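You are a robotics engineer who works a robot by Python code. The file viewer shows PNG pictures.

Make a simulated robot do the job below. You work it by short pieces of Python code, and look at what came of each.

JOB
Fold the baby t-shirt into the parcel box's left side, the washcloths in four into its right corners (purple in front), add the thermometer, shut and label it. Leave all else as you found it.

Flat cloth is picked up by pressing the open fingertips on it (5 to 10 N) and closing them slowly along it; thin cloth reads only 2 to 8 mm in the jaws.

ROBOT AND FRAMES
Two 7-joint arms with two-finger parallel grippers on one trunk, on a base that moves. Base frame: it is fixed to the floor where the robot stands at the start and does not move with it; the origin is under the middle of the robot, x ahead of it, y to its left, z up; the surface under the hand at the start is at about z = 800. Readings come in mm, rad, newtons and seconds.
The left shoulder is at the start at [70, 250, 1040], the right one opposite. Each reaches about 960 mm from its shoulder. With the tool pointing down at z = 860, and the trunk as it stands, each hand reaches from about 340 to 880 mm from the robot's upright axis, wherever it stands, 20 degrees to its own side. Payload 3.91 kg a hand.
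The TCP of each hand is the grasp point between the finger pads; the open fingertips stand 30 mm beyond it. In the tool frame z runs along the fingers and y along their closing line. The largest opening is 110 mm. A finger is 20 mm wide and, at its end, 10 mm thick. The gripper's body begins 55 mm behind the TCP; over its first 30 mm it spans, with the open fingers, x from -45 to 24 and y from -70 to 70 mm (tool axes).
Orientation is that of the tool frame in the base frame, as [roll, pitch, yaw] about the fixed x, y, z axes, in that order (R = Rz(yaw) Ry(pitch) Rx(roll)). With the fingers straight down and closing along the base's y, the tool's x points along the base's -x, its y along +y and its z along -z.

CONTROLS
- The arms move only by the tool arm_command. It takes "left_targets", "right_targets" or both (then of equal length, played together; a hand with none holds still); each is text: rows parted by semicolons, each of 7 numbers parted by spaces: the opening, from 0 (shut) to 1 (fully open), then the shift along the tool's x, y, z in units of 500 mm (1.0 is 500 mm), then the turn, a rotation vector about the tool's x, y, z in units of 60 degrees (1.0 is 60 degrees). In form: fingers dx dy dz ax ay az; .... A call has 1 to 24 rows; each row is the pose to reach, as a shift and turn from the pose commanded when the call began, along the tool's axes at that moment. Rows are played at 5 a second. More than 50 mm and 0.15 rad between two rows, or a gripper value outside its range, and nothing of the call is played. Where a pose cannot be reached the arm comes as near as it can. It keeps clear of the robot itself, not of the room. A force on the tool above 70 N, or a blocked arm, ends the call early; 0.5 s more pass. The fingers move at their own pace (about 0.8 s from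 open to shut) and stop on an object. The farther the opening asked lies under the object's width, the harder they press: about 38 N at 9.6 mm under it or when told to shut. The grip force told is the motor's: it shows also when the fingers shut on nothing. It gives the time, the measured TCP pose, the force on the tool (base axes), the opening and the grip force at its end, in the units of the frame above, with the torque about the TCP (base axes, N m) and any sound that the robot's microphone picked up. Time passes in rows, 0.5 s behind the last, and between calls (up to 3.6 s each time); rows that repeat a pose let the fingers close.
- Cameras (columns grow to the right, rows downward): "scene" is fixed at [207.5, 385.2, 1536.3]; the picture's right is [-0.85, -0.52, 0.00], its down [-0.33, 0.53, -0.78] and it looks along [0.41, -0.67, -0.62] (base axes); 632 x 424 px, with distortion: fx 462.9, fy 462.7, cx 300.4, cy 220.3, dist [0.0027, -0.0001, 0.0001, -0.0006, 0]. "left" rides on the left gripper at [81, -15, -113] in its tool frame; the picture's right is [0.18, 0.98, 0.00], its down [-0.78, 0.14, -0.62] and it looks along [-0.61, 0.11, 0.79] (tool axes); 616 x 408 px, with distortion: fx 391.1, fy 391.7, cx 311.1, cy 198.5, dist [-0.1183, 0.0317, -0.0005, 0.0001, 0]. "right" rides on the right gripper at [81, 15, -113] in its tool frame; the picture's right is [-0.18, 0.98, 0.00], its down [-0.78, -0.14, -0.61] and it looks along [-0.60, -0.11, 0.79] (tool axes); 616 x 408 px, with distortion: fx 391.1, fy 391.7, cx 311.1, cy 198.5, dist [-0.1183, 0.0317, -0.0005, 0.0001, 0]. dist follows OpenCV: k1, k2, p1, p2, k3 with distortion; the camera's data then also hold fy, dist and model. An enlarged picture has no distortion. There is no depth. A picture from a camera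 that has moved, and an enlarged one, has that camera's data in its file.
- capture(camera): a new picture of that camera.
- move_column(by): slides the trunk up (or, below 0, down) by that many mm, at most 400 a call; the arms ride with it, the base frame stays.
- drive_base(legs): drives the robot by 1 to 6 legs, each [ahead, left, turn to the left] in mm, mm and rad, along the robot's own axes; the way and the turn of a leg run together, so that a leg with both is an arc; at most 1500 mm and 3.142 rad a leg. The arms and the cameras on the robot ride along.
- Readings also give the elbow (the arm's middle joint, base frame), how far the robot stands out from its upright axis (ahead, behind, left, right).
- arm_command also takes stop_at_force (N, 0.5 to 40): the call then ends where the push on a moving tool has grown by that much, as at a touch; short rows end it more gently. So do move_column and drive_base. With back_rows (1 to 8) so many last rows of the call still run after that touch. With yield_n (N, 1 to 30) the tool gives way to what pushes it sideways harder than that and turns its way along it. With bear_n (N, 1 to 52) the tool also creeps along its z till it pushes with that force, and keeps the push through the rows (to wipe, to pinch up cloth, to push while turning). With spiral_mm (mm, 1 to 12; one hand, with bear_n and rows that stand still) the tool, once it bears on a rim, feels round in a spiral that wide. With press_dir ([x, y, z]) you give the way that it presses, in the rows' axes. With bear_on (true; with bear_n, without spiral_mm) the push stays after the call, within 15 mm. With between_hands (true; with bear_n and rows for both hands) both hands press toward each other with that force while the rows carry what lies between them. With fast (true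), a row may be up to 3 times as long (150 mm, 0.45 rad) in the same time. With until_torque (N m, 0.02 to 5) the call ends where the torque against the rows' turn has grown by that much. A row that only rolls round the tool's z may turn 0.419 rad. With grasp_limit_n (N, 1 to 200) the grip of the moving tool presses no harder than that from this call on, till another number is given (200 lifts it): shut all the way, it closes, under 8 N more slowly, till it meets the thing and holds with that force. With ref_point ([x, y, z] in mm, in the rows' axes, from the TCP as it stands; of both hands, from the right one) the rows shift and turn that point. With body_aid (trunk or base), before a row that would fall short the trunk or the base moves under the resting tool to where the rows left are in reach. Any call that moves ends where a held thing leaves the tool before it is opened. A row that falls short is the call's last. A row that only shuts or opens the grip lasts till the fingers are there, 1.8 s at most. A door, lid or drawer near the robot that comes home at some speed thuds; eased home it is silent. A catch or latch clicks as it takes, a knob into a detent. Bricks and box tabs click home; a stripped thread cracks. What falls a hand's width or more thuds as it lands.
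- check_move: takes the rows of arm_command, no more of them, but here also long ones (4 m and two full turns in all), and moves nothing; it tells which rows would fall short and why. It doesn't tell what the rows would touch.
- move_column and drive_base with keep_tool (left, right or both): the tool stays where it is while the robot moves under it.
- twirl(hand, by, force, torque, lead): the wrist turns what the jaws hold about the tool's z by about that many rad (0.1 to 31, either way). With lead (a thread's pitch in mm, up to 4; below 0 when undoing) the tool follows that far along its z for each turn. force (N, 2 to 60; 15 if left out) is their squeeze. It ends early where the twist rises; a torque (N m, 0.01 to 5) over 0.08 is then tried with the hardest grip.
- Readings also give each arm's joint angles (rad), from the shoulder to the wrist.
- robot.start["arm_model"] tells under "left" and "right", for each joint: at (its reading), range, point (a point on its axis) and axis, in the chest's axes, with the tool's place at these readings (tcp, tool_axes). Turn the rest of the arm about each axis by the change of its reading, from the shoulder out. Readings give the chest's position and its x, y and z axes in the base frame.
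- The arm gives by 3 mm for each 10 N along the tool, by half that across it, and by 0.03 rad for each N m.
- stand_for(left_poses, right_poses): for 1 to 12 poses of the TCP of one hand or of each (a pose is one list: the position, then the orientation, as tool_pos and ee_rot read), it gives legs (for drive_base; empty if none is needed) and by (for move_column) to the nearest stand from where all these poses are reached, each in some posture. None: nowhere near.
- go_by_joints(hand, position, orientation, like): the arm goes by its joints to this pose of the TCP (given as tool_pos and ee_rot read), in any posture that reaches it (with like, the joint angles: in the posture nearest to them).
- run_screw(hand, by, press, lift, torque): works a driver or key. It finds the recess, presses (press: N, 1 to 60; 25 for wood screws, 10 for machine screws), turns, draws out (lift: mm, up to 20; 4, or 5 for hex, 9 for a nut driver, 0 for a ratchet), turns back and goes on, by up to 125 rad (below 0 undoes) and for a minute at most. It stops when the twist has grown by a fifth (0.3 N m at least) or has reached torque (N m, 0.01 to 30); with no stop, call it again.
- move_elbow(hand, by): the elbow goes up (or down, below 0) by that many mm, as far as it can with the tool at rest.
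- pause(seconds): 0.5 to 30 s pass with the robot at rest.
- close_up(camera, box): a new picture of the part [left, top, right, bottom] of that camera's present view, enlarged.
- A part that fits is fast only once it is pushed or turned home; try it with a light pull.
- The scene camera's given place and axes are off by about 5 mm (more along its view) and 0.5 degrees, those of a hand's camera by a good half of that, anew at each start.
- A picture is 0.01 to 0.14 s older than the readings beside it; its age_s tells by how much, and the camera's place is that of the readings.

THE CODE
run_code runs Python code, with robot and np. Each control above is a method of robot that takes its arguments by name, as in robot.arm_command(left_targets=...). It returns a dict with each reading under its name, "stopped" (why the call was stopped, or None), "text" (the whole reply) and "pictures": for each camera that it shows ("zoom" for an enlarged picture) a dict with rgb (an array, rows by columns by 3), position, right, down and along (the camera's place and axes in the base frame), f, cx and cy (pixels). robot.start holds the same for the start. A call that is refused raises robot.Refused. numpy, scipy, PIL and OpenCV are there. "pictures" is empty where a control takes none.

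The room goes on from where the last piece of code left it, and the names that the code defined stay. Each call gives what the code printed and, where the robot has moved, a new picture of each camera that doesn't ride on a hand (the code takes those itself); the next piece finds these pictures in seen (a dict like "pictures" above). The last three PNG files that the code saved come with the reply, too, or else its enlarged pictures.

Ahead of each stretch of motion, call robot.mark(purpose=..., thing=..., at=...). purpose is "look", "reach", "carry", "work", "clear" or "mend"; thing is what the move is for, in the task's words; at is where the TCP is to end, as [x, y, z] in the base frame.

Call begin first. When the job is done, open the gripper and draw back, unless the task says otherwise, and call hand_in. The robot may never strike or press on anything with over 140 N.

Request:
begin()

```text
The code runs in /workdir/runs/start0.
t: 0.0
left_tool_pos: [497.9, 41.3, 1031.8]
left_ee_rot: [3.141, -0.003, 3.141]
left_wrist_force: [-0.3, -0.3, -0.1]
left_torque: [0.0, -0.02, 0.01]
left_width: 109.9
left_grasp_force: 0.0
left_joint angles: [1.611, 0.358, -1.121, 1.808, 1.726, -2.011, 1.494]
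left_elbow: [451.0, 370.6, 1064.8]
right_tool_pos: [431.2, -384.4, 991.3]
right_ee_rot: [3.14, 0.0, 3.141]
right_wrist_force: [-0.3, 0.4, -0.2]
right_torque: [0.0, 0.02, -0.01]
right_width: 110.0
right_grasp_force: 0.1
right_joint angles: [1.335, 1.276, -0.864, 2.135, -1.363, 2.011, -2.26]
right_elbow: [201.3, -628.0, 1022.1]
trunk travel left (down, up): [-475.0, 465.0]
robot x, y, heading: [2.4, -1.2, 0.003]
stands out: [544.0, 290.0, 447.0, 711.0]
chest position: [3.4, -2.2, 1039.9]
chest axes: [[1.0, 0.0, -0.0035], [0.0, 1.0, 0.0013], [0.0035, -0.0013, 1.0]]
at 0 s; pictures: scene
```

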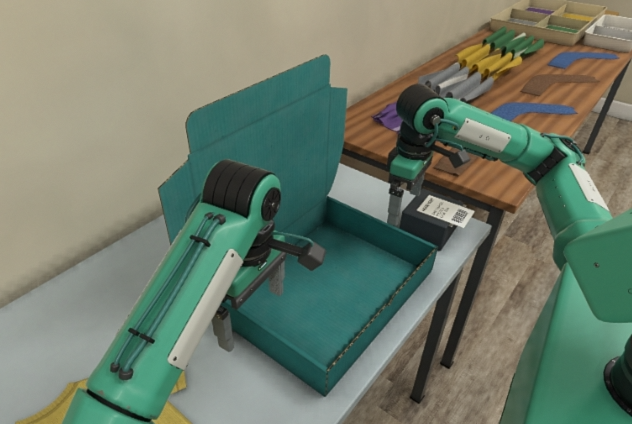

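```python
import json
from PIL import Image
print(robot.start.keys())
print({k:v for k,v in robot.start.items() if k not in ('pictures','text')})
def sv(p,name,s=1):
    im=Image.fromarray(p['rgb'])
    if s!=1: im=im.resize((int(im.width*s),int(im.height*s)),Image.LANCZOS)
    im.save(name)
P={}
for c in ['scene','left','right']:
    r=robot.capture(camera=c)
    p=r['pictures'][c]; P[c]=p
    print(c,{k:v for k,v in p.items() if k!='rgb'})
    sv(p,c+'.png',2)
```

```text
dict_keys(['stopped', 'text', 't', 'left_tool_pos', 'left_ee_rot', 'left_wrist_force', 'left_torque', 'left_width', 'left_grasp_force', 'left_joint angles', 'left_elbow', 'right_tool_pos', 'right_ee_rot', 'right_wrist_force', 'right_torque', 'right_width', 'right_grasp_force', 'right_joint angles', 'right_elbow', 'trunk travel left (down, up)', 'robot x, y, heading', 'stands out', 'chest position', 'chest axes', 'pictures', 'arm_model'])
{'stopped': None, 't': 0.0, 'left_tool_pos': [497.9, 41.3, 1031.8], 'left_ee_rot': [3.141, -0.003, 3.141], 'left_wrist_force': [-0.3, -0.3, -0.1], 'left_torque': [0.0, -0.02, 0.01], 'left_width': 109.9, 'left_grasp_force': 0.0, 'left_joint angles': [1.611, 0.358, -1.121, 1.808, 1.726, -2.011, 1.494], 'left_elbow': [451.0, 370.6, 1064.8], 'right_tool_pos': [431.2, -384.4, 991.3], 'right_ee_rot': [3.14, 0.0, 3.141], 'right_wrist_force': [-0.3, 0.4, -0.2], 'right_torque': [0.0, 0.02, -0.01], 'right_width': 110.0, 'right_grasp_force': 0.1, 'right_joint angles': [1.335, 1.276, -0.864, 2.135, -1.363, 2.011, -2.26], 'right_elbow': [201.3, -628.0, 1022.1], 'trunk travel left (down, up)': [-475.0, 465.0], 'robot x, y, heading': [2.4, -1.2, 0.003], 'stands out': [544.0, 290.0, 447.0, 711.0], 'chest position': [3.4, -2.2, 1039.9], 'chest axes': [[1.0, 0.0, -0.0035], [0.0, 1.0,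 0.0013], [0.0035, -0.0013, 1.0]], 'arm_model': {'left': {'at': [1.61164, 0.35709, -1.12033, 1.80868, 1.72648, -2.01079, 1.49487], 'range': [[-1.15192, 2.96706], [-0.40143, 2.56563], [-2.56563, 2.56563], [0.03491, 2.51327], [-2.86234, 2.86234], [-2.00713, 2.00713], [-3.00197, 3.00197]], 'point': [[66.4, 175.8, 0.3], [66.4, 251.4, 0.2], [178.7, 293.3, 5.2], [446.7, 374.3, 25.7], [474.1, 270.4, 79.2], [490.7, 43.6, 186.8], [491.1, 43.5, 131.9]], 'axis': [[0.0, -1.0, 0.0013], [-0.0444, 0.0013, 0.999], [-0.936, -0.3495, -0.0411], [0.192, -0.4091, -0.8921], [-0.0662, 0.9015, -0.4277], [-0.9971, -0.076, -0.0058], [-0.006, 0.0015, 1.0]], 'slides': [False, False, False, False, False, False, False], 'tcp': [491.9, 43.3, -3.1], 'tool_axes': [[-1.0, 0.0, -0.006], [0.0, 1.0, -0.0015], [0.006, -0.0015, -1.0]]}, 'right': {'at': [1.335, 1.27549, -0.86411, 2.13436, -1.36275, 2.00975, -2.26072], 'range': [[-1.15192, 2.96706], [-0.40143, 2.56563], [-2.56563, 2.56563], [0.03491, 2.51327], [-2.86234, 2.86234], [-2.00713, 2.00713], [-3.00197, 3.00197]], 'point': [[66.4, -173.0, 0.8], [66.4, -248.6, 0.9], [100.3, -363.5, -7.0], [196.8, -626.9, -16.1], [278.7, -558.0, 38.3], [423.0, -382.2, 145.9], [423.3, -382.3, 90.9]], 'axis': [[0.0, -1.0, 0.0013], [-0.2302, -0.0013, -0.9732], [0.2832, -0.9568, -0.0657], [-0.4294, -0.1878, 0.8834], [0.5736, 0.6988, 0.4274], [-0.7712, 0.6366, -0.0058], [0.0061, -0.0017, -1.0]], 'slides': [False, False, False, False, False, False, False], 'tcp': [424.1, -382.5, -44.1], 'tool_axes': [[-1.0, 0.0, -0.0061], [0.0, 1.0, -0.0017], [0.0061, -0.0017, -1.0]]}}}
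scene {'position': array([ 207.5,  385.2, 1536.3]), 'right': array([-0.8532, -0.5216,  0.    ]), 'down': array([-0.3252,  0.5319, -0.7819]), 'along': array([ 0.4078, -0.6671, -0.6234]), 'f': 462.9, 'cx': 300.4, 'cy': 220.3, 'fy': 462.7, 'dist': array([ 0.0027, -0.0001,  0.0001, -0.0006,  0.    ]), 'model': 'radial', 'age_s': 0.043}
left {'position': array([ 417.6,   24.5, 1146.4]), 'right': array([-0.1781,  0.984 ,  0.0011]), 'down': array([0.7758, 0.1398, 0.6153]), 'along': array([ 0.6052,  0.1105, -0.7883]), 'f': 391.1, 'cx': 311.1, 'cy': 198.5, 'fy': 391.7, 'dist': array([-1.183e-01,  3.170e-02, -5.000e-04,  1.000e-04,  0.000e+00]), 'model': 'radial', 'age_s': 0.046}
right {'position': array([ 349.5, -370.1, 1104.4]), 'right': array([ 1.786e-01,  9.839e-01, -7.000e-04]), 'down': array([ 0.7763, -0.1405,  0.6145]), 'along': array([ 0.6046, -0.1103, -0.7888]), 'f': 391.1, 'cx': 311.1, 'cy': 198.5, 'fy': 391.7, 'dist': array([-1.183e-01,  3.170e-02, -5.000e-04,  1.000e-04,  0.000e+00]), 'model': 'radial', 'age_s': 0.026}
at 0 s; pictures: scene.png, left.png, right.png
```

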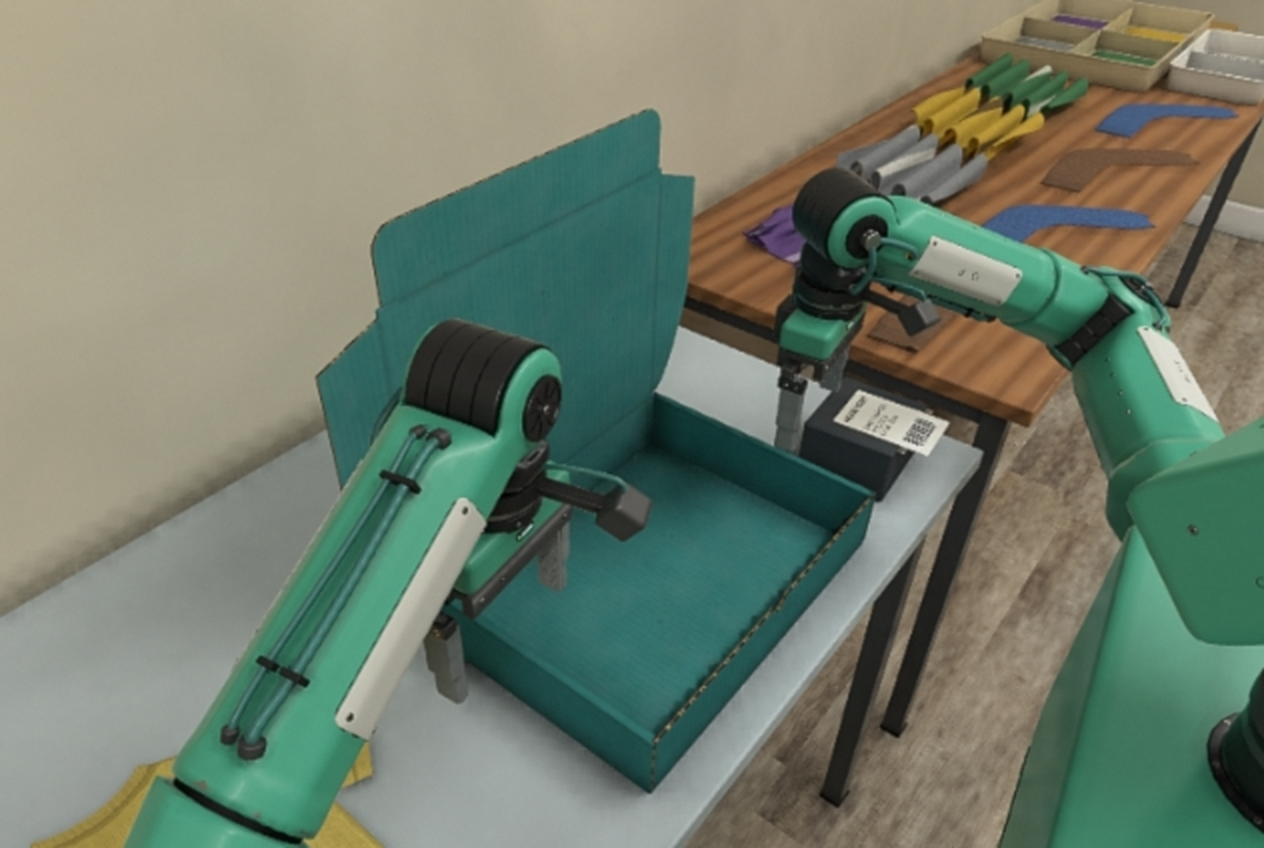

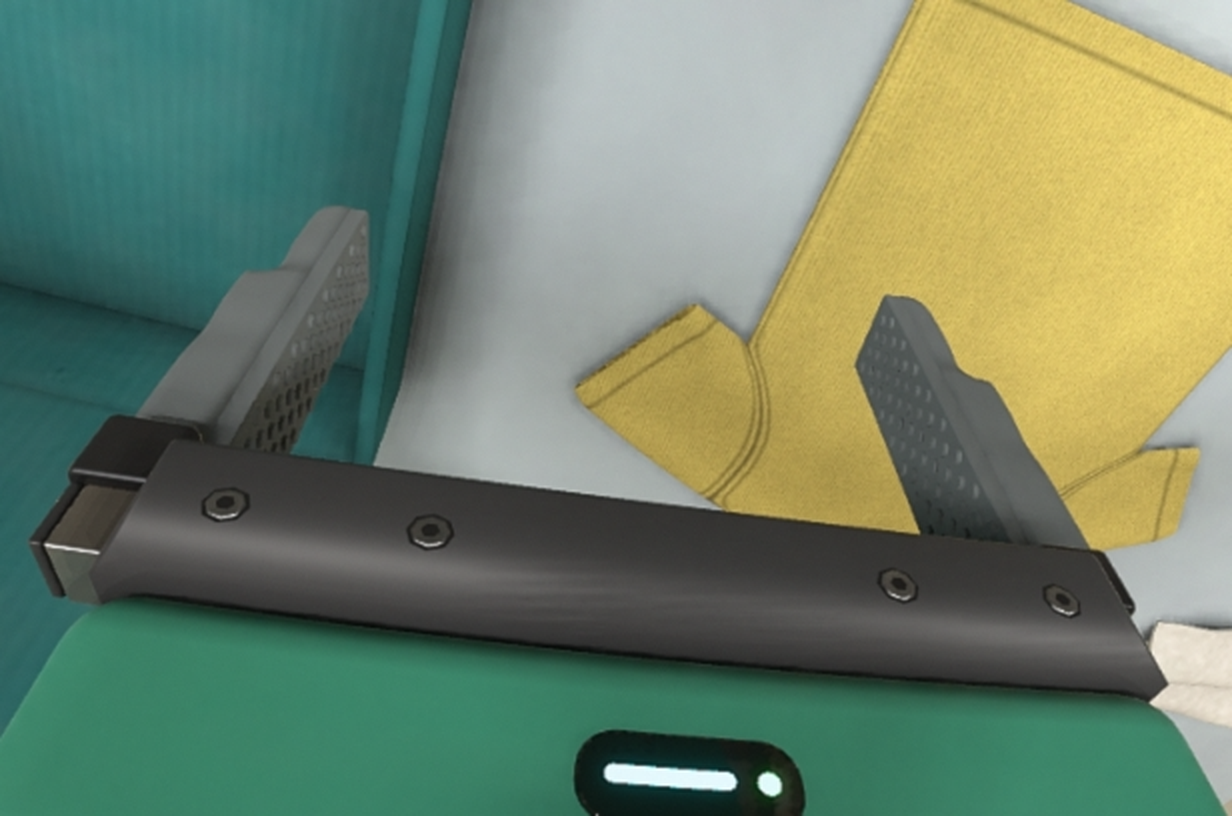

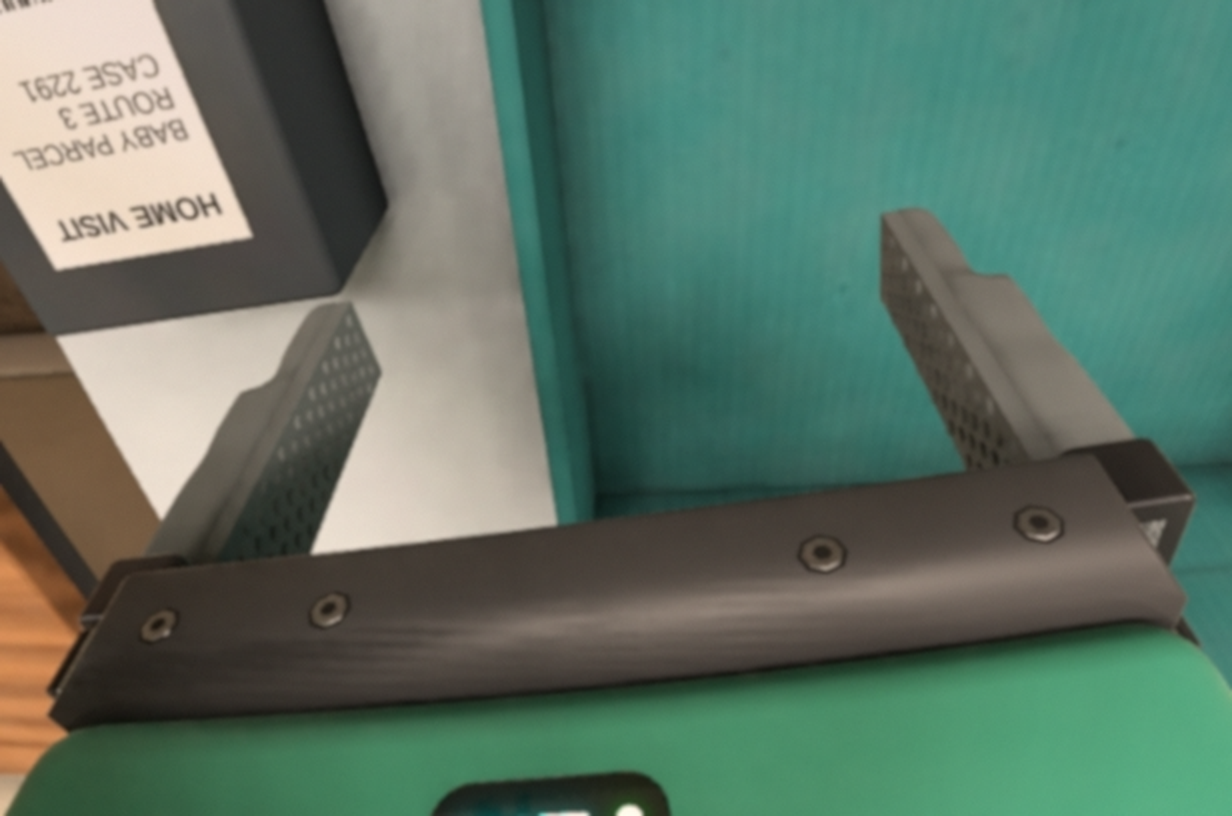

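```python
import cv2
from scipy.spatial.transform import Rotation as Rot
np.set_printoptions(precision=1,suppress=True,linewidth=160)
def K_of(p): return np.array([[p['f'],0,p['cx']],[0,p.get('fy',p['f']),p['cy']],[0,0,1.]])
def ray(p,u,v):
    d=np.array(p.get('dist',np.zeros(5)),float) if p.get('dist') is not None else np.zeros(5)
    n=cv2.undistortPointsIter(np.array([[[u,v]]],float),K_of(p),d,None,None,(cv2.TERM_CRITERIA_COUNT|cv2.TERM_CRITERIA_EPS,50,1e-9))[0,0]
    r=n[0]*np.array(p['right'])+n[1]*np.array(p['down'])+np.array(p['along'])
    return np.array(p['position'],float),r/np.linalg.norm(r)
def onz(p,u,v,z=800):
    o,r=ray(p,u,v); return o+r*(z-o[2])/r[2]
def proj(p,X):
    X=np.atleast_2d(np.array(X,float))-np.array(p['position'])
    c=np.stack([X@np.array(p['right']),X@np.array(p['down']),X@np.array(p['along'])],1)
    d=np.array(p.get('dist',np.zeros(5)),float) if p.get('dist') is not None else np.zeros(5)
    x=c[:,0]/c[:,2]; y=c[:,1]/c[:,2]; r2=x*x+y*y
    k=1+d[0]*r2+d[1]*r2*r2+d[4]*r2**3
    xd=x*k+2*d[2]*x*y+d[3]*(r2+2*x*x); yd=y*k+d[2]*(r2+2*y*y)+2*d[3]*x*y
    out=np.stack([p['f']*xd+p['cx'],p.get('fy',p['f'])*yd+p['cy']],1)
    out[(c[:,2]<1)|(r2>2.5)]=-1e4
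    return out
def tri(*obs):
    A=np.zeros((3,3));b=np.zeros(3);R=[]
    for p,u,v in obs:
        o,r=ray(p,u,v); M=np.eye(3)-np.outer(r,r); A+=M;b+=M@o;R.append((o,M))
    X=np.linalg.solve(A,b)
    return X,[round(float(np.linalg.norm(M@(X-o))),1) for o,M in R]
def ortho(p,x0,x1,y0,y1,z=800,s=2,grid=50,name=None):
    # top view: up = +x, left = +y
    xs=np.arange(x1,x0,-1/s); ys=np.arange(y1,y0,-1/s)
    Y,X=np.meshgrid(ys,xs)
    uv=proj(p,np.stack([X.ravel(),Y.ravel(),np.full(X.size,z)],1)).astype(np.float32)
    im=cv2.remap(np.ascontiguousarray(p['rgb']),uv[:,0].reshape(X.shape),uv[:,1].reshape(X.shape),cv2.INTER_CUBIC)
    if grid:
        ov=im.copy()
        for gx in np.arange(np.ceil(x0/grid)*grid,x1,grid):
            r=int((x1-gx)*s); cv2.line(ov,(0,r),(im.shape[1],r),(255,0,0),1)
        for gy in np.arange(np.ceil(y0/grid)*grid,y1,grid):
            c=int((y1-gy)*s); cv2.line(ov,(c,0),(c,im.shape[0]),(255,0,0),1)
        im=cv2.addWeighted(im,0.65,ov,0.35,0)
        for gx in np.arange(np.ceil(x0/grid)*grid,x1,grid):
            r=int((x1-gx)*s); cv2.putText(im,str(int(gx)),(2,r-2),0,0.45,(255,0,0),1)
        for gy in np.arange(np.ceil(y0/grid)*grid,y1,grid):
            c=int((y1-gy)*s); cv2.putText(im,str(int(gy)),(c+2,12),0,0.45,(255,0,0),1)
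    if name: Image.fromarray(im).save(name)
    return im
ortho(P['scene'],250,1000,-700,600,800,1,name='o1.png')
ortho(P['left'],250,900,-200,600,800,1.5,name='o2.png')
ortho(P['right'],200,900,-750,0,800,1.5,name='o3.png')
```

```text
at 0 s; pictures: o1.png, o2.png, o3.png
```

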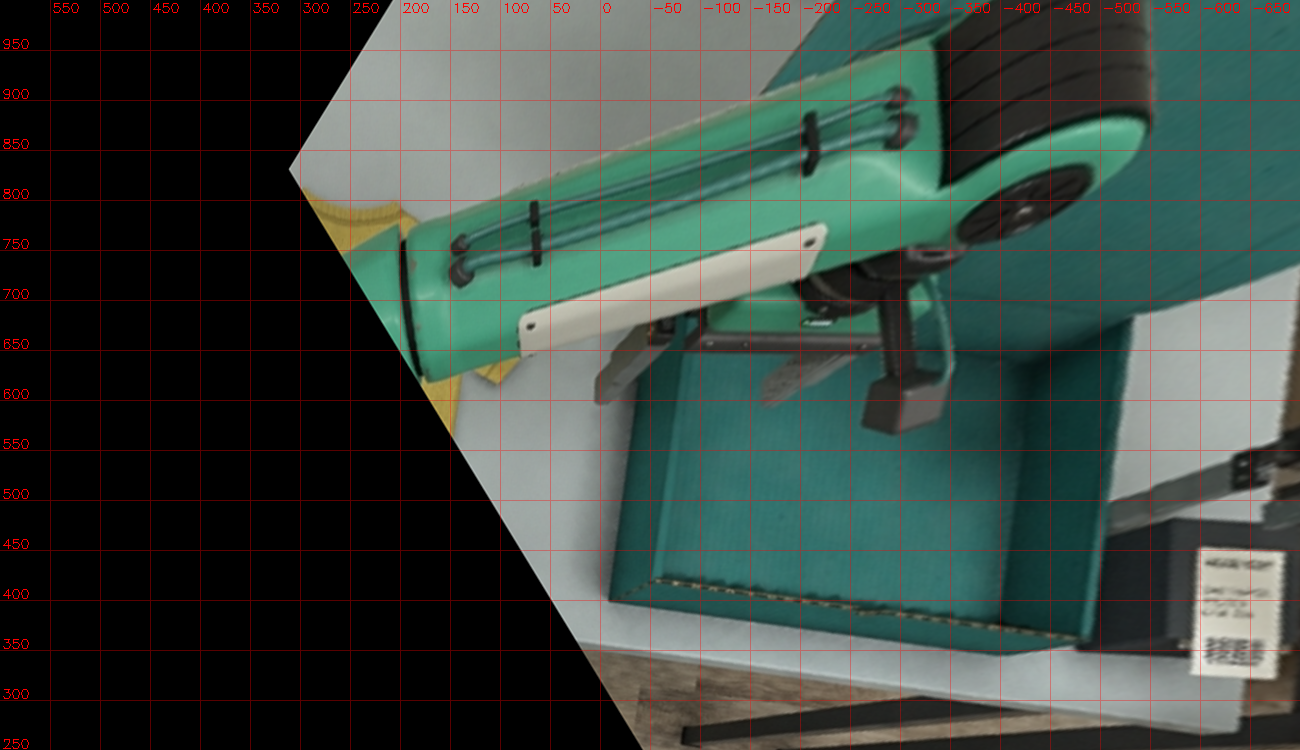

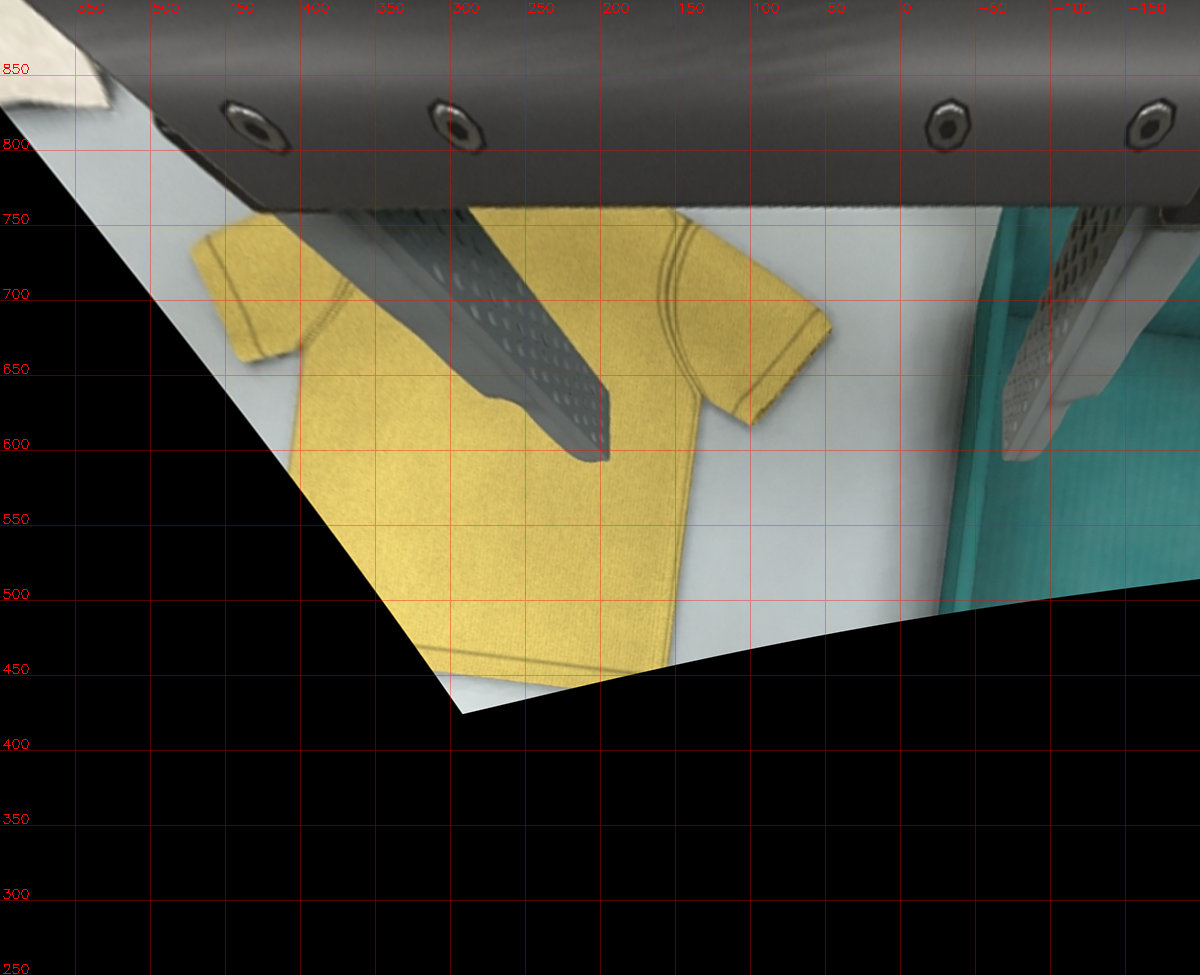

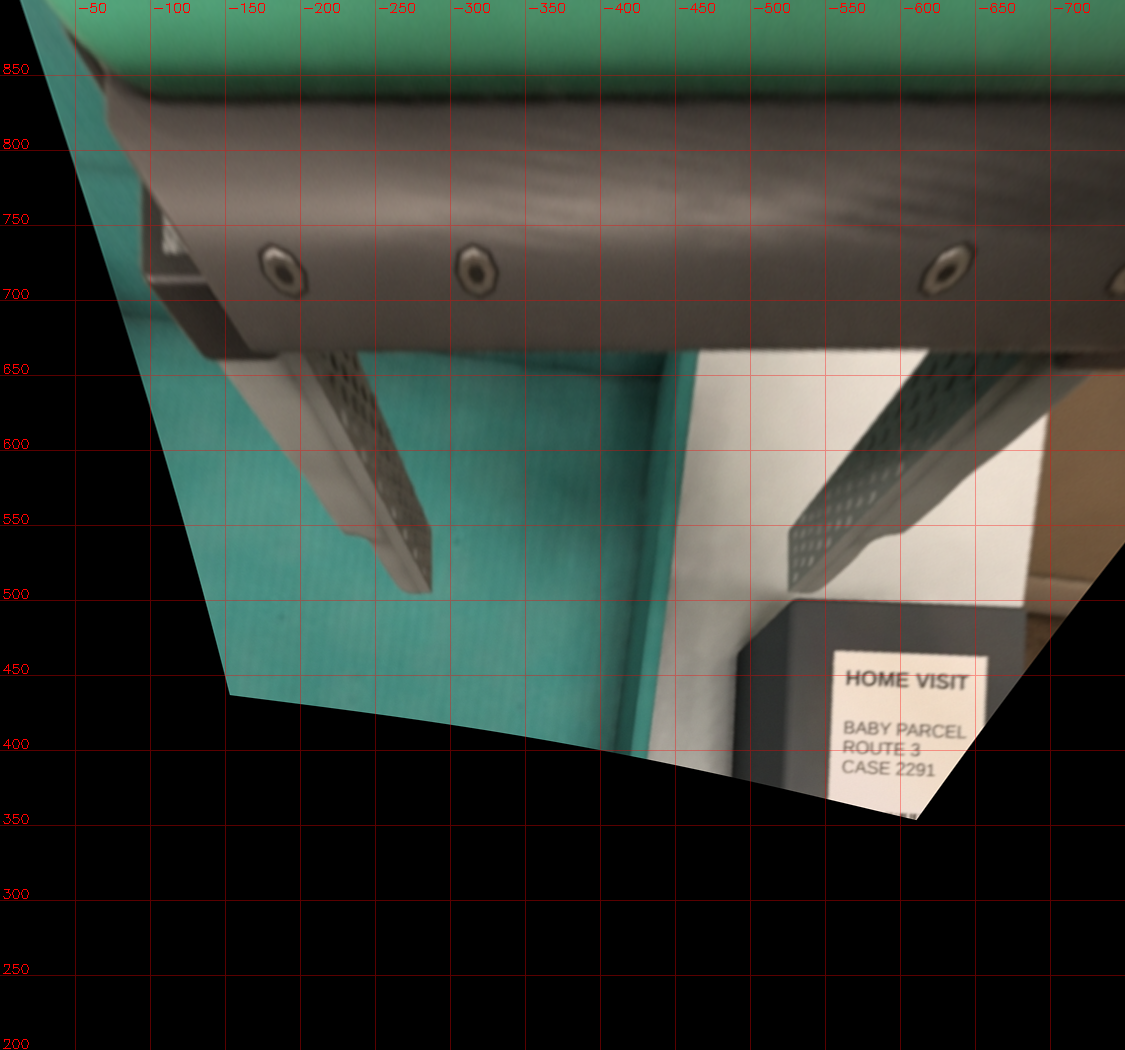

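```python
def zoom(cam,box,name=None):
    r=robot.close_up(camera=cam,box=box)
    p=r['pictures']['zoom']
    if name: sv(p,name)
    return p
Z1=zoom('scene',[140,40,380,220],'z1.png')
Z2=zoom('scene',[380,160,510,270],'z2.png')
Z3=zoom('scene',[220,190,460,410],'z3.png')
print({k:(v if k!='rgb' else v.shape) for k,v in Z1.items()})
```

```text
{'position': array([ 207.5,  385.2, 1536.3]), 'right': array([-0.9, -0.5,  0. ]), 'down': array([-0.3,  0.5, -0.8]), 'along': array([ 0.4, -0.7, -0.6]), 'f': 1083.6, 'cx': 410.3, 'cy': 422.0, 'age_s': 0.043, 'rgb': (421, 632, 3)}
at 0 s; pictures: z1.png, z2.png, z3.png
```

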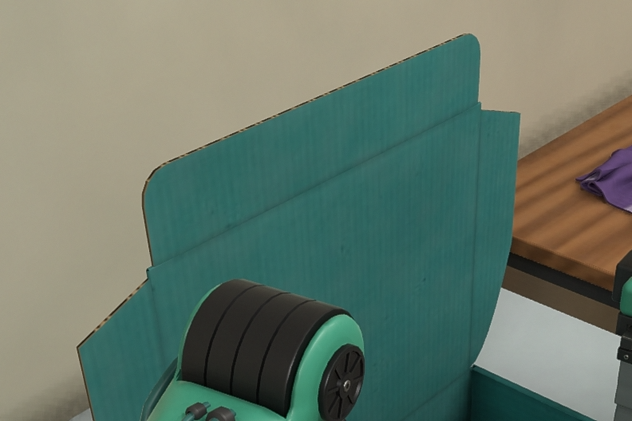

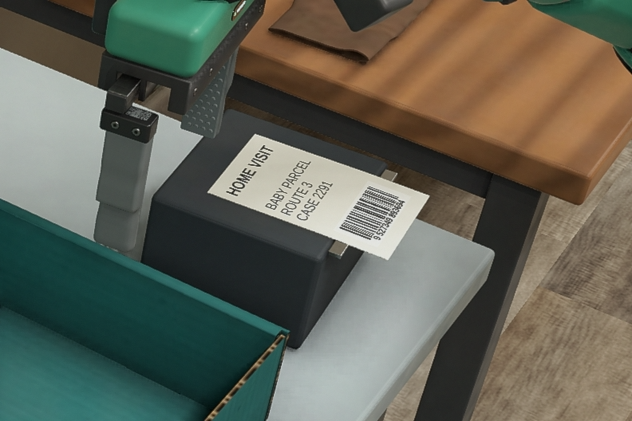

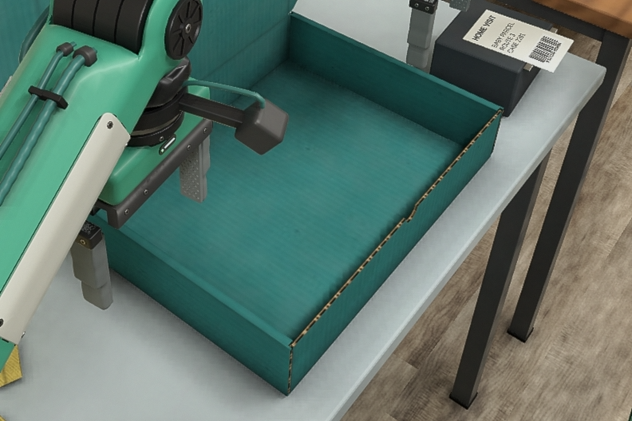

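```python
from scipy.spatial.transform import Slerp
from scipy.interpolate import PchipInterpolator, CubicSpline
D0=np.diag([-1.,1,-1])
def Rz(d): return Rot.from_euler('z',d,degrees=True).as_matrix()
def Ry(d): return Rot.from_euler('y',d,degrees=True).as_matrix()
def Rx(d): return Rot.from_euler('x',d,degrees=True).as_matrix()
S=dict(robot.start)
def upd(r):
    for k,v in r.items():
        if k not in('pictures',): S[k]=v
    return r
def pose(h): return np.array(S[h+'_tool_pos'],float),Rot.from_euler('xyz',S[h+'_ee_rot']).as_matrix()
G={'left':1.0,'right':1.0}
def show(r=None):
    r=r or S
    print('t',r.get('t'),'stopped:',r.get('stopped'))
    for h in('left','right'):
        if h+'_tool_pos' in r:
            print(' ',h,r[h+'_tool_pos'],r[h+'_ee_rot'],'F',r.get(h+'_wrist_force'),'w',r.get(h+'_width'),'g',r.get(h+'_grasp_force'),'q',r.get(h+'_joint angles'),'el',r.get(h+'_elbow'))
    known=('t:','left_','right_','trunk','robot x','stands','chest')
    ex=[l for l in r.get('text','').split('\n') if l and not l.startswith(known)]
    if ex: print('  >>',ex)
def rowtxt(base,poses):
    p0,R0=base; out=[]
    for p,R,g in poses:
        d=R0.T@(np.array(p)-p0)/500; a=Rot.from_matrix(R0.T@R).as_rotvec()/(np.pi/3)
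        out.append(' '.join('%.5f'%x for x in [min(1,max(0,g)),*d,*a]))
    return '; '.join(out)
def dense(h,wps,N=400,ts=None,start=None):
    p0,R0=pose(h) if start is None else start[:2]
    g0=G[h] if start is None else start[2]
    ps=[p0];Rs=[R0];gs=[g0]
    for w in wps:
        ps.append(ps[-1] if w[0] is None else np.array(w[0],float)); Rs.append(Rs[-1] if len(w)<2 or w[1] is None else w[1]); gs.append(gs[-1] if len(w)<3 or w[2] is None else w[2])
    t=np.linspace(0,1,len(ps)) if ts is None else ts
    s=np.linspace(0,1,N)
    return ps,Rs,gs
def plan(left=None,right=None,v=40,w=0.12,ease=True,nmin=1,starts={}):
    # waypoints (pos,R,g); same count for both hands; returns rows as poses
    H={h:dense(h,x,start=starts.get(h)) for h,x in(('left',left),('right',right)) if x}
    n=len(next(iter(H.values()))[0])
    seg=np.zeros(n-1)
    for h,(ps,Rs,gs) in H.items():
        assert len(ps)==n
        for i in range(n-1):
            seg[i]=max(seg[i],np.linalg.norm(ps[i+1]-ps[i])/v,Rot.from_matrix(Rs[i].T@Rs[i+1]).magnitude()/w,1e-2)
    t=np.r_[0,np.cumsum(seg)]; s=np.linspace(0,t[-1],600); F={}
    cost=np.zeros(599)
    for h,(ps,Rs,gs) in H.items():
        fp=PchipInterpolator(t,np.array(ps)); fr=Slerp(t,Rot.from_matrix(np.array(Rs))); F[h]=(fp,fr,gs)
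        rr=fr(s)
        cost=np.maximum(cost,np.maximum(np.linalg.norm(np.diff(fp(s),axis=0),axis=1)/v,(rr[:-1].inv()*rr[1:]).magnitude()/w))
    c=np.r_[0,np.cumsum(cost+1e-6)]; T=c[-1]
    if ease and T>1.5:
        m=max(nmin,int(np.ceil(T+1.2))); st=np.ones(m)
        if m>=3: st[0]=st[-1]=0.45
        if m>=8: st[0]=st[-1]=0.4; st[1]=st[-2]=0.85
        while T/st.sum()>1.05: st=np.insert(st,len(st)//2,1)
    else: st=np.ones(max(nmin,int(np.ceil(T))))
    ss=np.clip(np.interp(np.cumsum(st)/st.sum()*T,c,s),0,t[-1])
    return {h:[(fp(x),fr(x).as_matrix(),float(np.interp(x,t,gs))) for x in ss] for h,(fp,fr,gs) in F.items()}
def check(pl,base={}):
    n=len(next(iter(pl.values()))); idx=sorted(set(np.linspace(0,n-1,min(n,24)).round().astype(int)))
    r=robot.check_move(**{h+'_targets':rowtxt(base.get(h,pose(h)),[x[i] for i in idx]) for h,x in pl.items()})
    print(n,'rows; check:',r['text'][:900]); return r
def play(pl,quiet=False,**kw):
    n=len(next(iter(pl.values()))); k=int(np.ceil(n/24)); cuts=np.linspace(0,n,k+1).round().astype(int)
    base={h:pose(h) for h in pl}
    for a,b in zip(cuts[:-1],cuts[1:]):
        r=upd(robot.arm_command(**{h+'_targets':rowtxt(base[h],x[a:b]) for h,x in pl.items()},**kw))
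        for h,x in pl.items(): G[h]=x[b-1][2]; base[h]=x[b-1][:2]
        if r['stopped']: break
    if not quiet: show(r)
    return r
def cap(c,name=None,s=2):
    p=robot.capture(camera=c)['pictures'][c]
    if name:
        im=Image.fromarray(p['rgb'])
        im=im.resize((im.width*s,im.height*s),Image.LANCZOS); im.save(name)
    return p
robot.mark(purpose='look',thing='baby t-shirt, washcloths and thermometer',at=[400,400,1212])
r=upd(robot.move_column(by=180)); show(r)
A1=cap('left');A2=cap('right')
pl=plan(left=[([400,400,1200],Rz(15)@Ry(-8)@D0,0.4)])
check(pl)
ortho(A1,250,1100,-450,700,800,1,name='o2.png')
ortho(A2,200,1000,-850,200,800,1,name='o3.png')
```

```text
t 2.6 stopped: None
  left [500.9, 41.4, 1212.7] [3.141, -0.003, 3.141] F [-0.2, 0.5, -0.1] w 109.9 g 0.1 q [1.614, 0.358, -1.122, 1.808, 1.73, -2.011, 1.494] el [449.3, 374.2, 1243.8]
  right [431.5, -386.0, 1170.2] [3.139, -0.003, -3.141] F [0.3, -0.1, 0.1] w 110.0 g 0.0 q [1.333, 1.276, -0.86, 2.133, -1.361, 2.012, -2.26] el [200.5, -628.8, 1200.2]
11 rows; check: every row is in reach
at 3 s; pictures: scene, o2.png, o3.png
```

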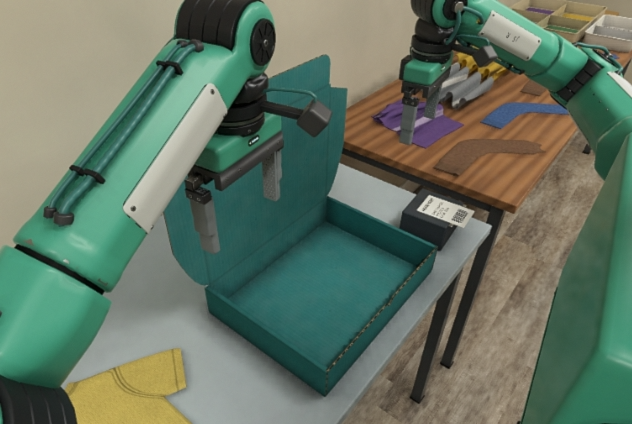

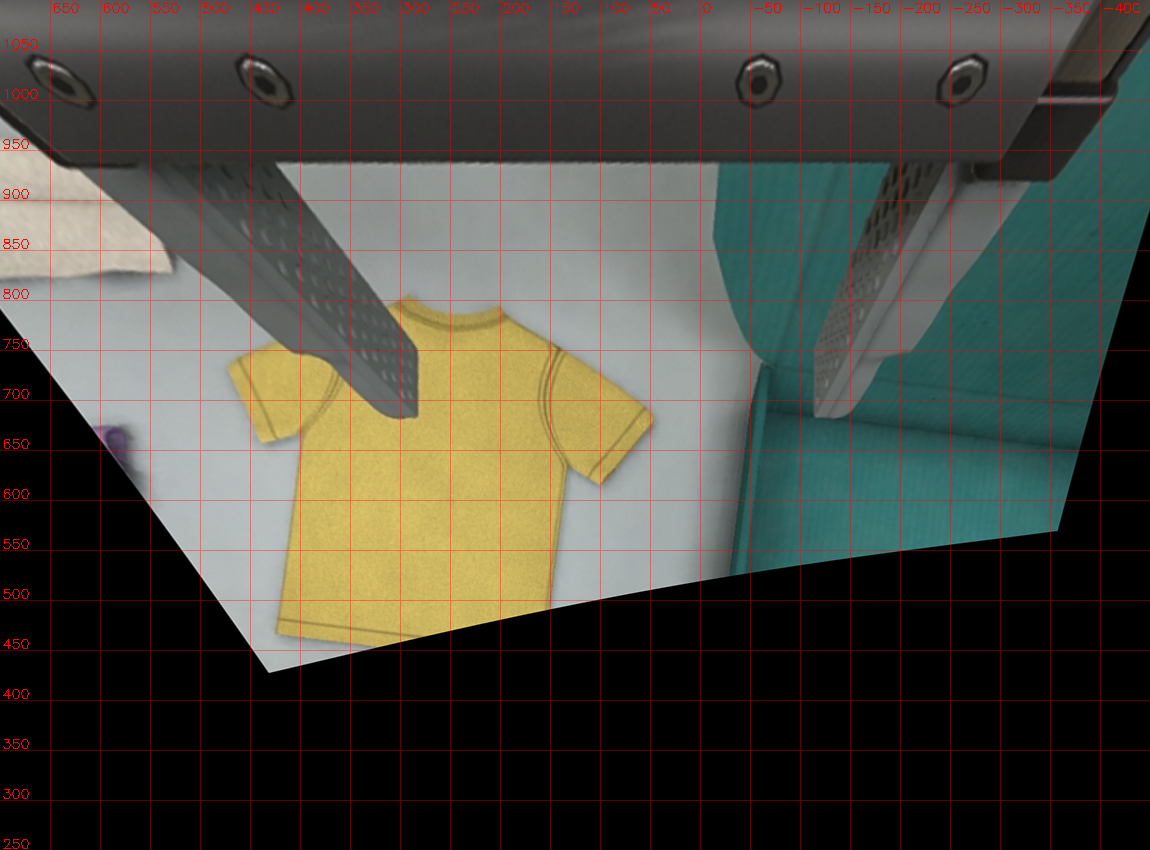

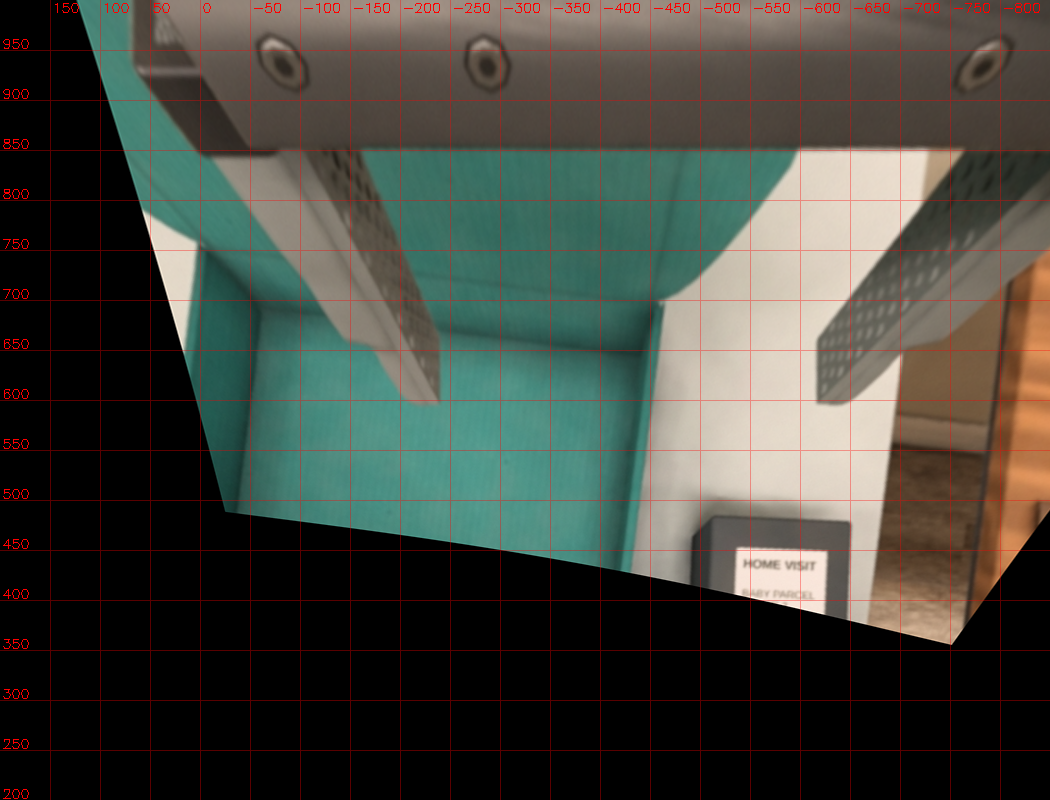

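```python
SC1=seen['scene']
pl=plan(left=[([400,470,1200],Rz(20)@Ry(-8)@D0,1.0)])
robot.mark(purpose='look',thing='washcloths and thermometer',at=[400,470,1200])
r=play(pl)
A3=cap('left','l.png')
ortho(A3,250,1200,100,1400,800,1,name='o2.png')
```

```text
t 6.2 stopped: None
  left [396.6, 471.4, 1201.1] [-3.138, 0.137, -2.794] F [0.1, 0.4, -0.7] w 109.9 g 0.1 q [1.801, 1.562, -1.283, 2.149, 1.749, -1.915, 0.951] el [88.2, 652.2, 1232.2]
  right [432.1, -383.6, 1172.7] [3.141, -0.001, -3.141] F [-0.1, -0.3, 0.1] w 110.0 g 0.1 q [1.33, 1.274, -0.862, 2.131, -1.365, 2.009, -2.264] el [202.3, -626.3, 1204.2]
  >> ["left joints allow a turn about the tool's z of: [3.84, -1.92]"]
at 6 s; pictures: scene, l.png, o2.png
```

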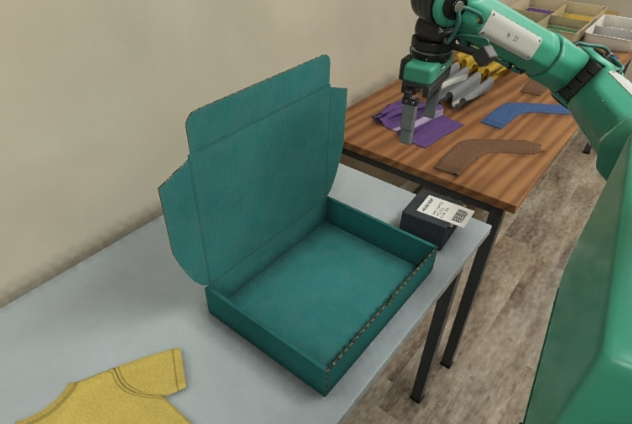

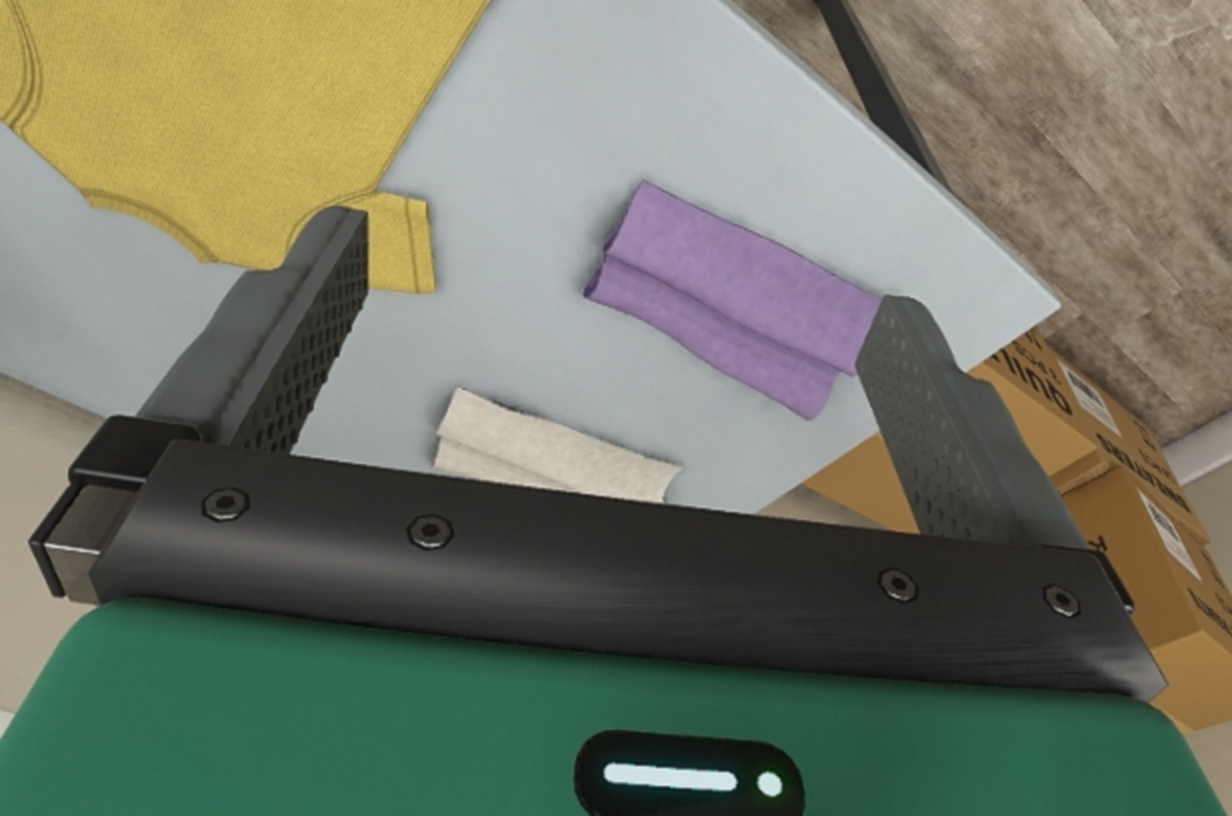

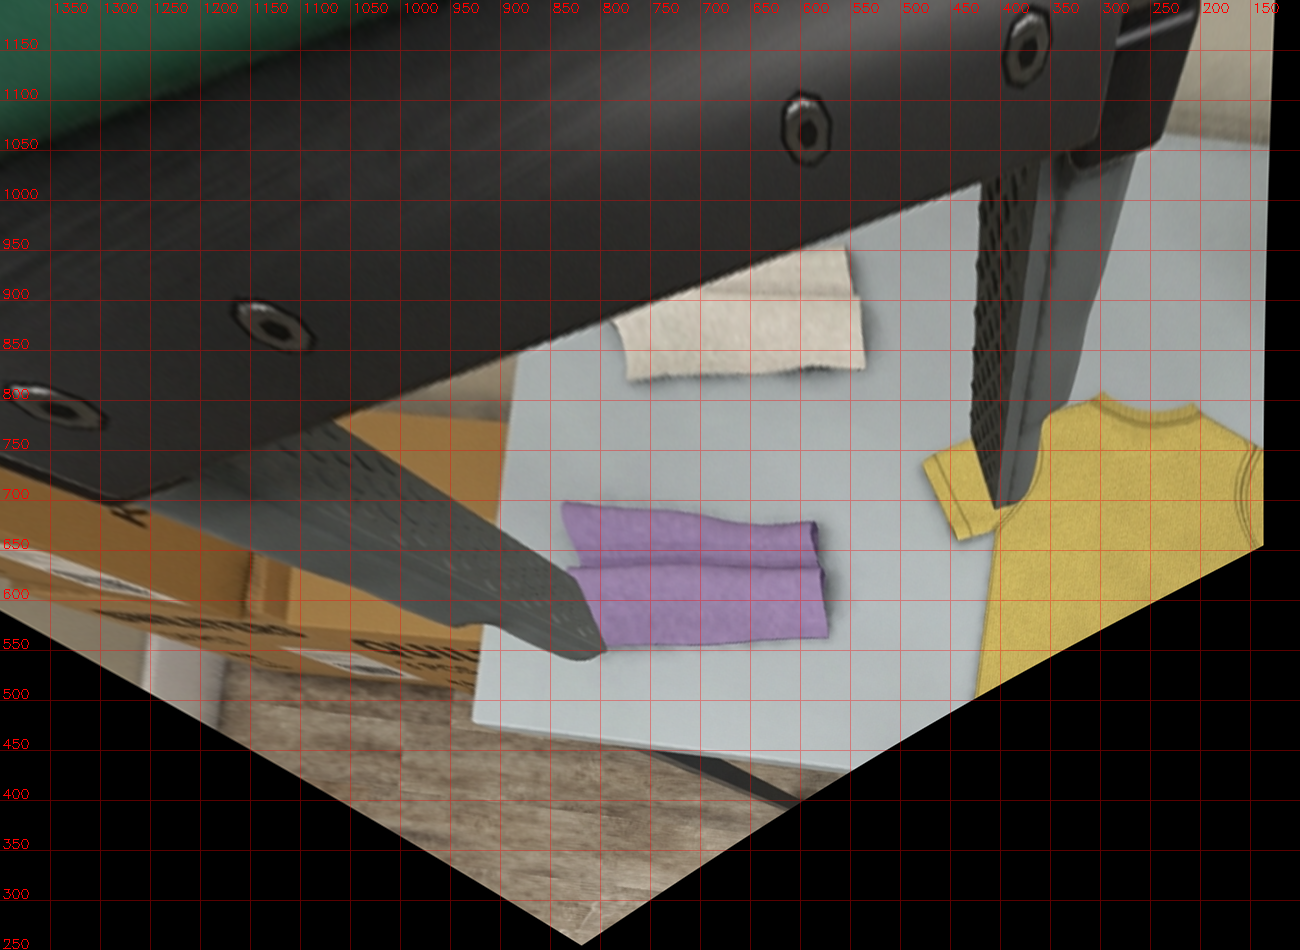

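```python
SC2=seen['scene']
ZP=zoom('left',[280,75,460,220],'z1.png')
ZW=zoom('left',[205,175,355,265],'z2.png')
Z3=zoom('scene',[420,0,632,140],'z3.png')
```

```text
at 6 s; pictures: z1.png, z2.png, z3.png
```

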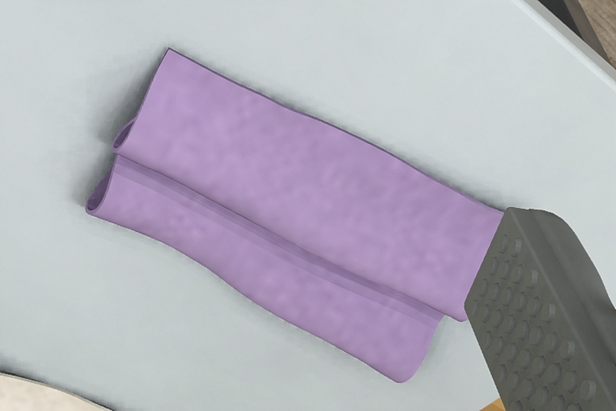

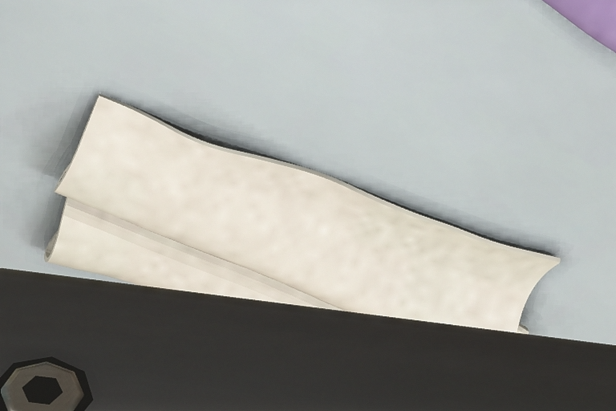

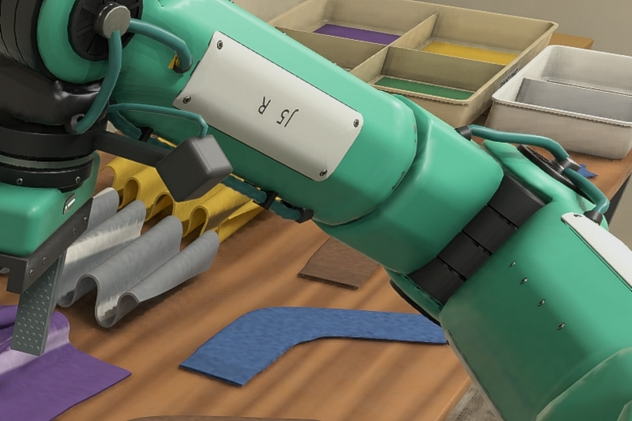

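```python
TH=-7.56
RT=Rz(TH)
def W(u,v,z): return RT@np.array([u,v,z],float)
def T(X): return RT.T@np.array(X,float)
def tcam(p):
    q=dict(p)
    for k in('position','right','down','along'): q[k]=RT.T@np.array(p[k])
    return q
def ot(p,u0,u1,v0,v1,z=800,s=2,grid=50,name=None): return ortho(tcam(p),u0,u1,v0,v1,z,s,grid,name)
ot(A1,380,800,100,600,802,2.4,grid=20,name='o1.png')
ot(SC2,330,760,-420,300,800,1.8,grid=20,name='o2.png')
# column's edge
for (u,v) in [(566,265),(523,420),(600,330)]:
    o,r=ray(SC2,u,v)
    print([ (o+r*(y-o[1])/r[1]).round() for y in (-150,0,150)])
im=Image.fromarray(SC2['rgb']).resize((1264,848),Image.LANCZOS); im.save('s.png')
```

```text
[array([ 141., -150., 1128.]), array([ 160.,    0., 1242.]), array([ 178.,  150., 1357.])]
[array([  97., -150.,  790.]), array([128.,   0., 999.]), array([ 159.,  150., 1208.])]
[array([  73., -150., 1044.]), array([ 110.,    0., 1182.]), array([ 148.,  150., 1320.])]
at 6 s; pictures: o1.png, o2.png, s.png
```

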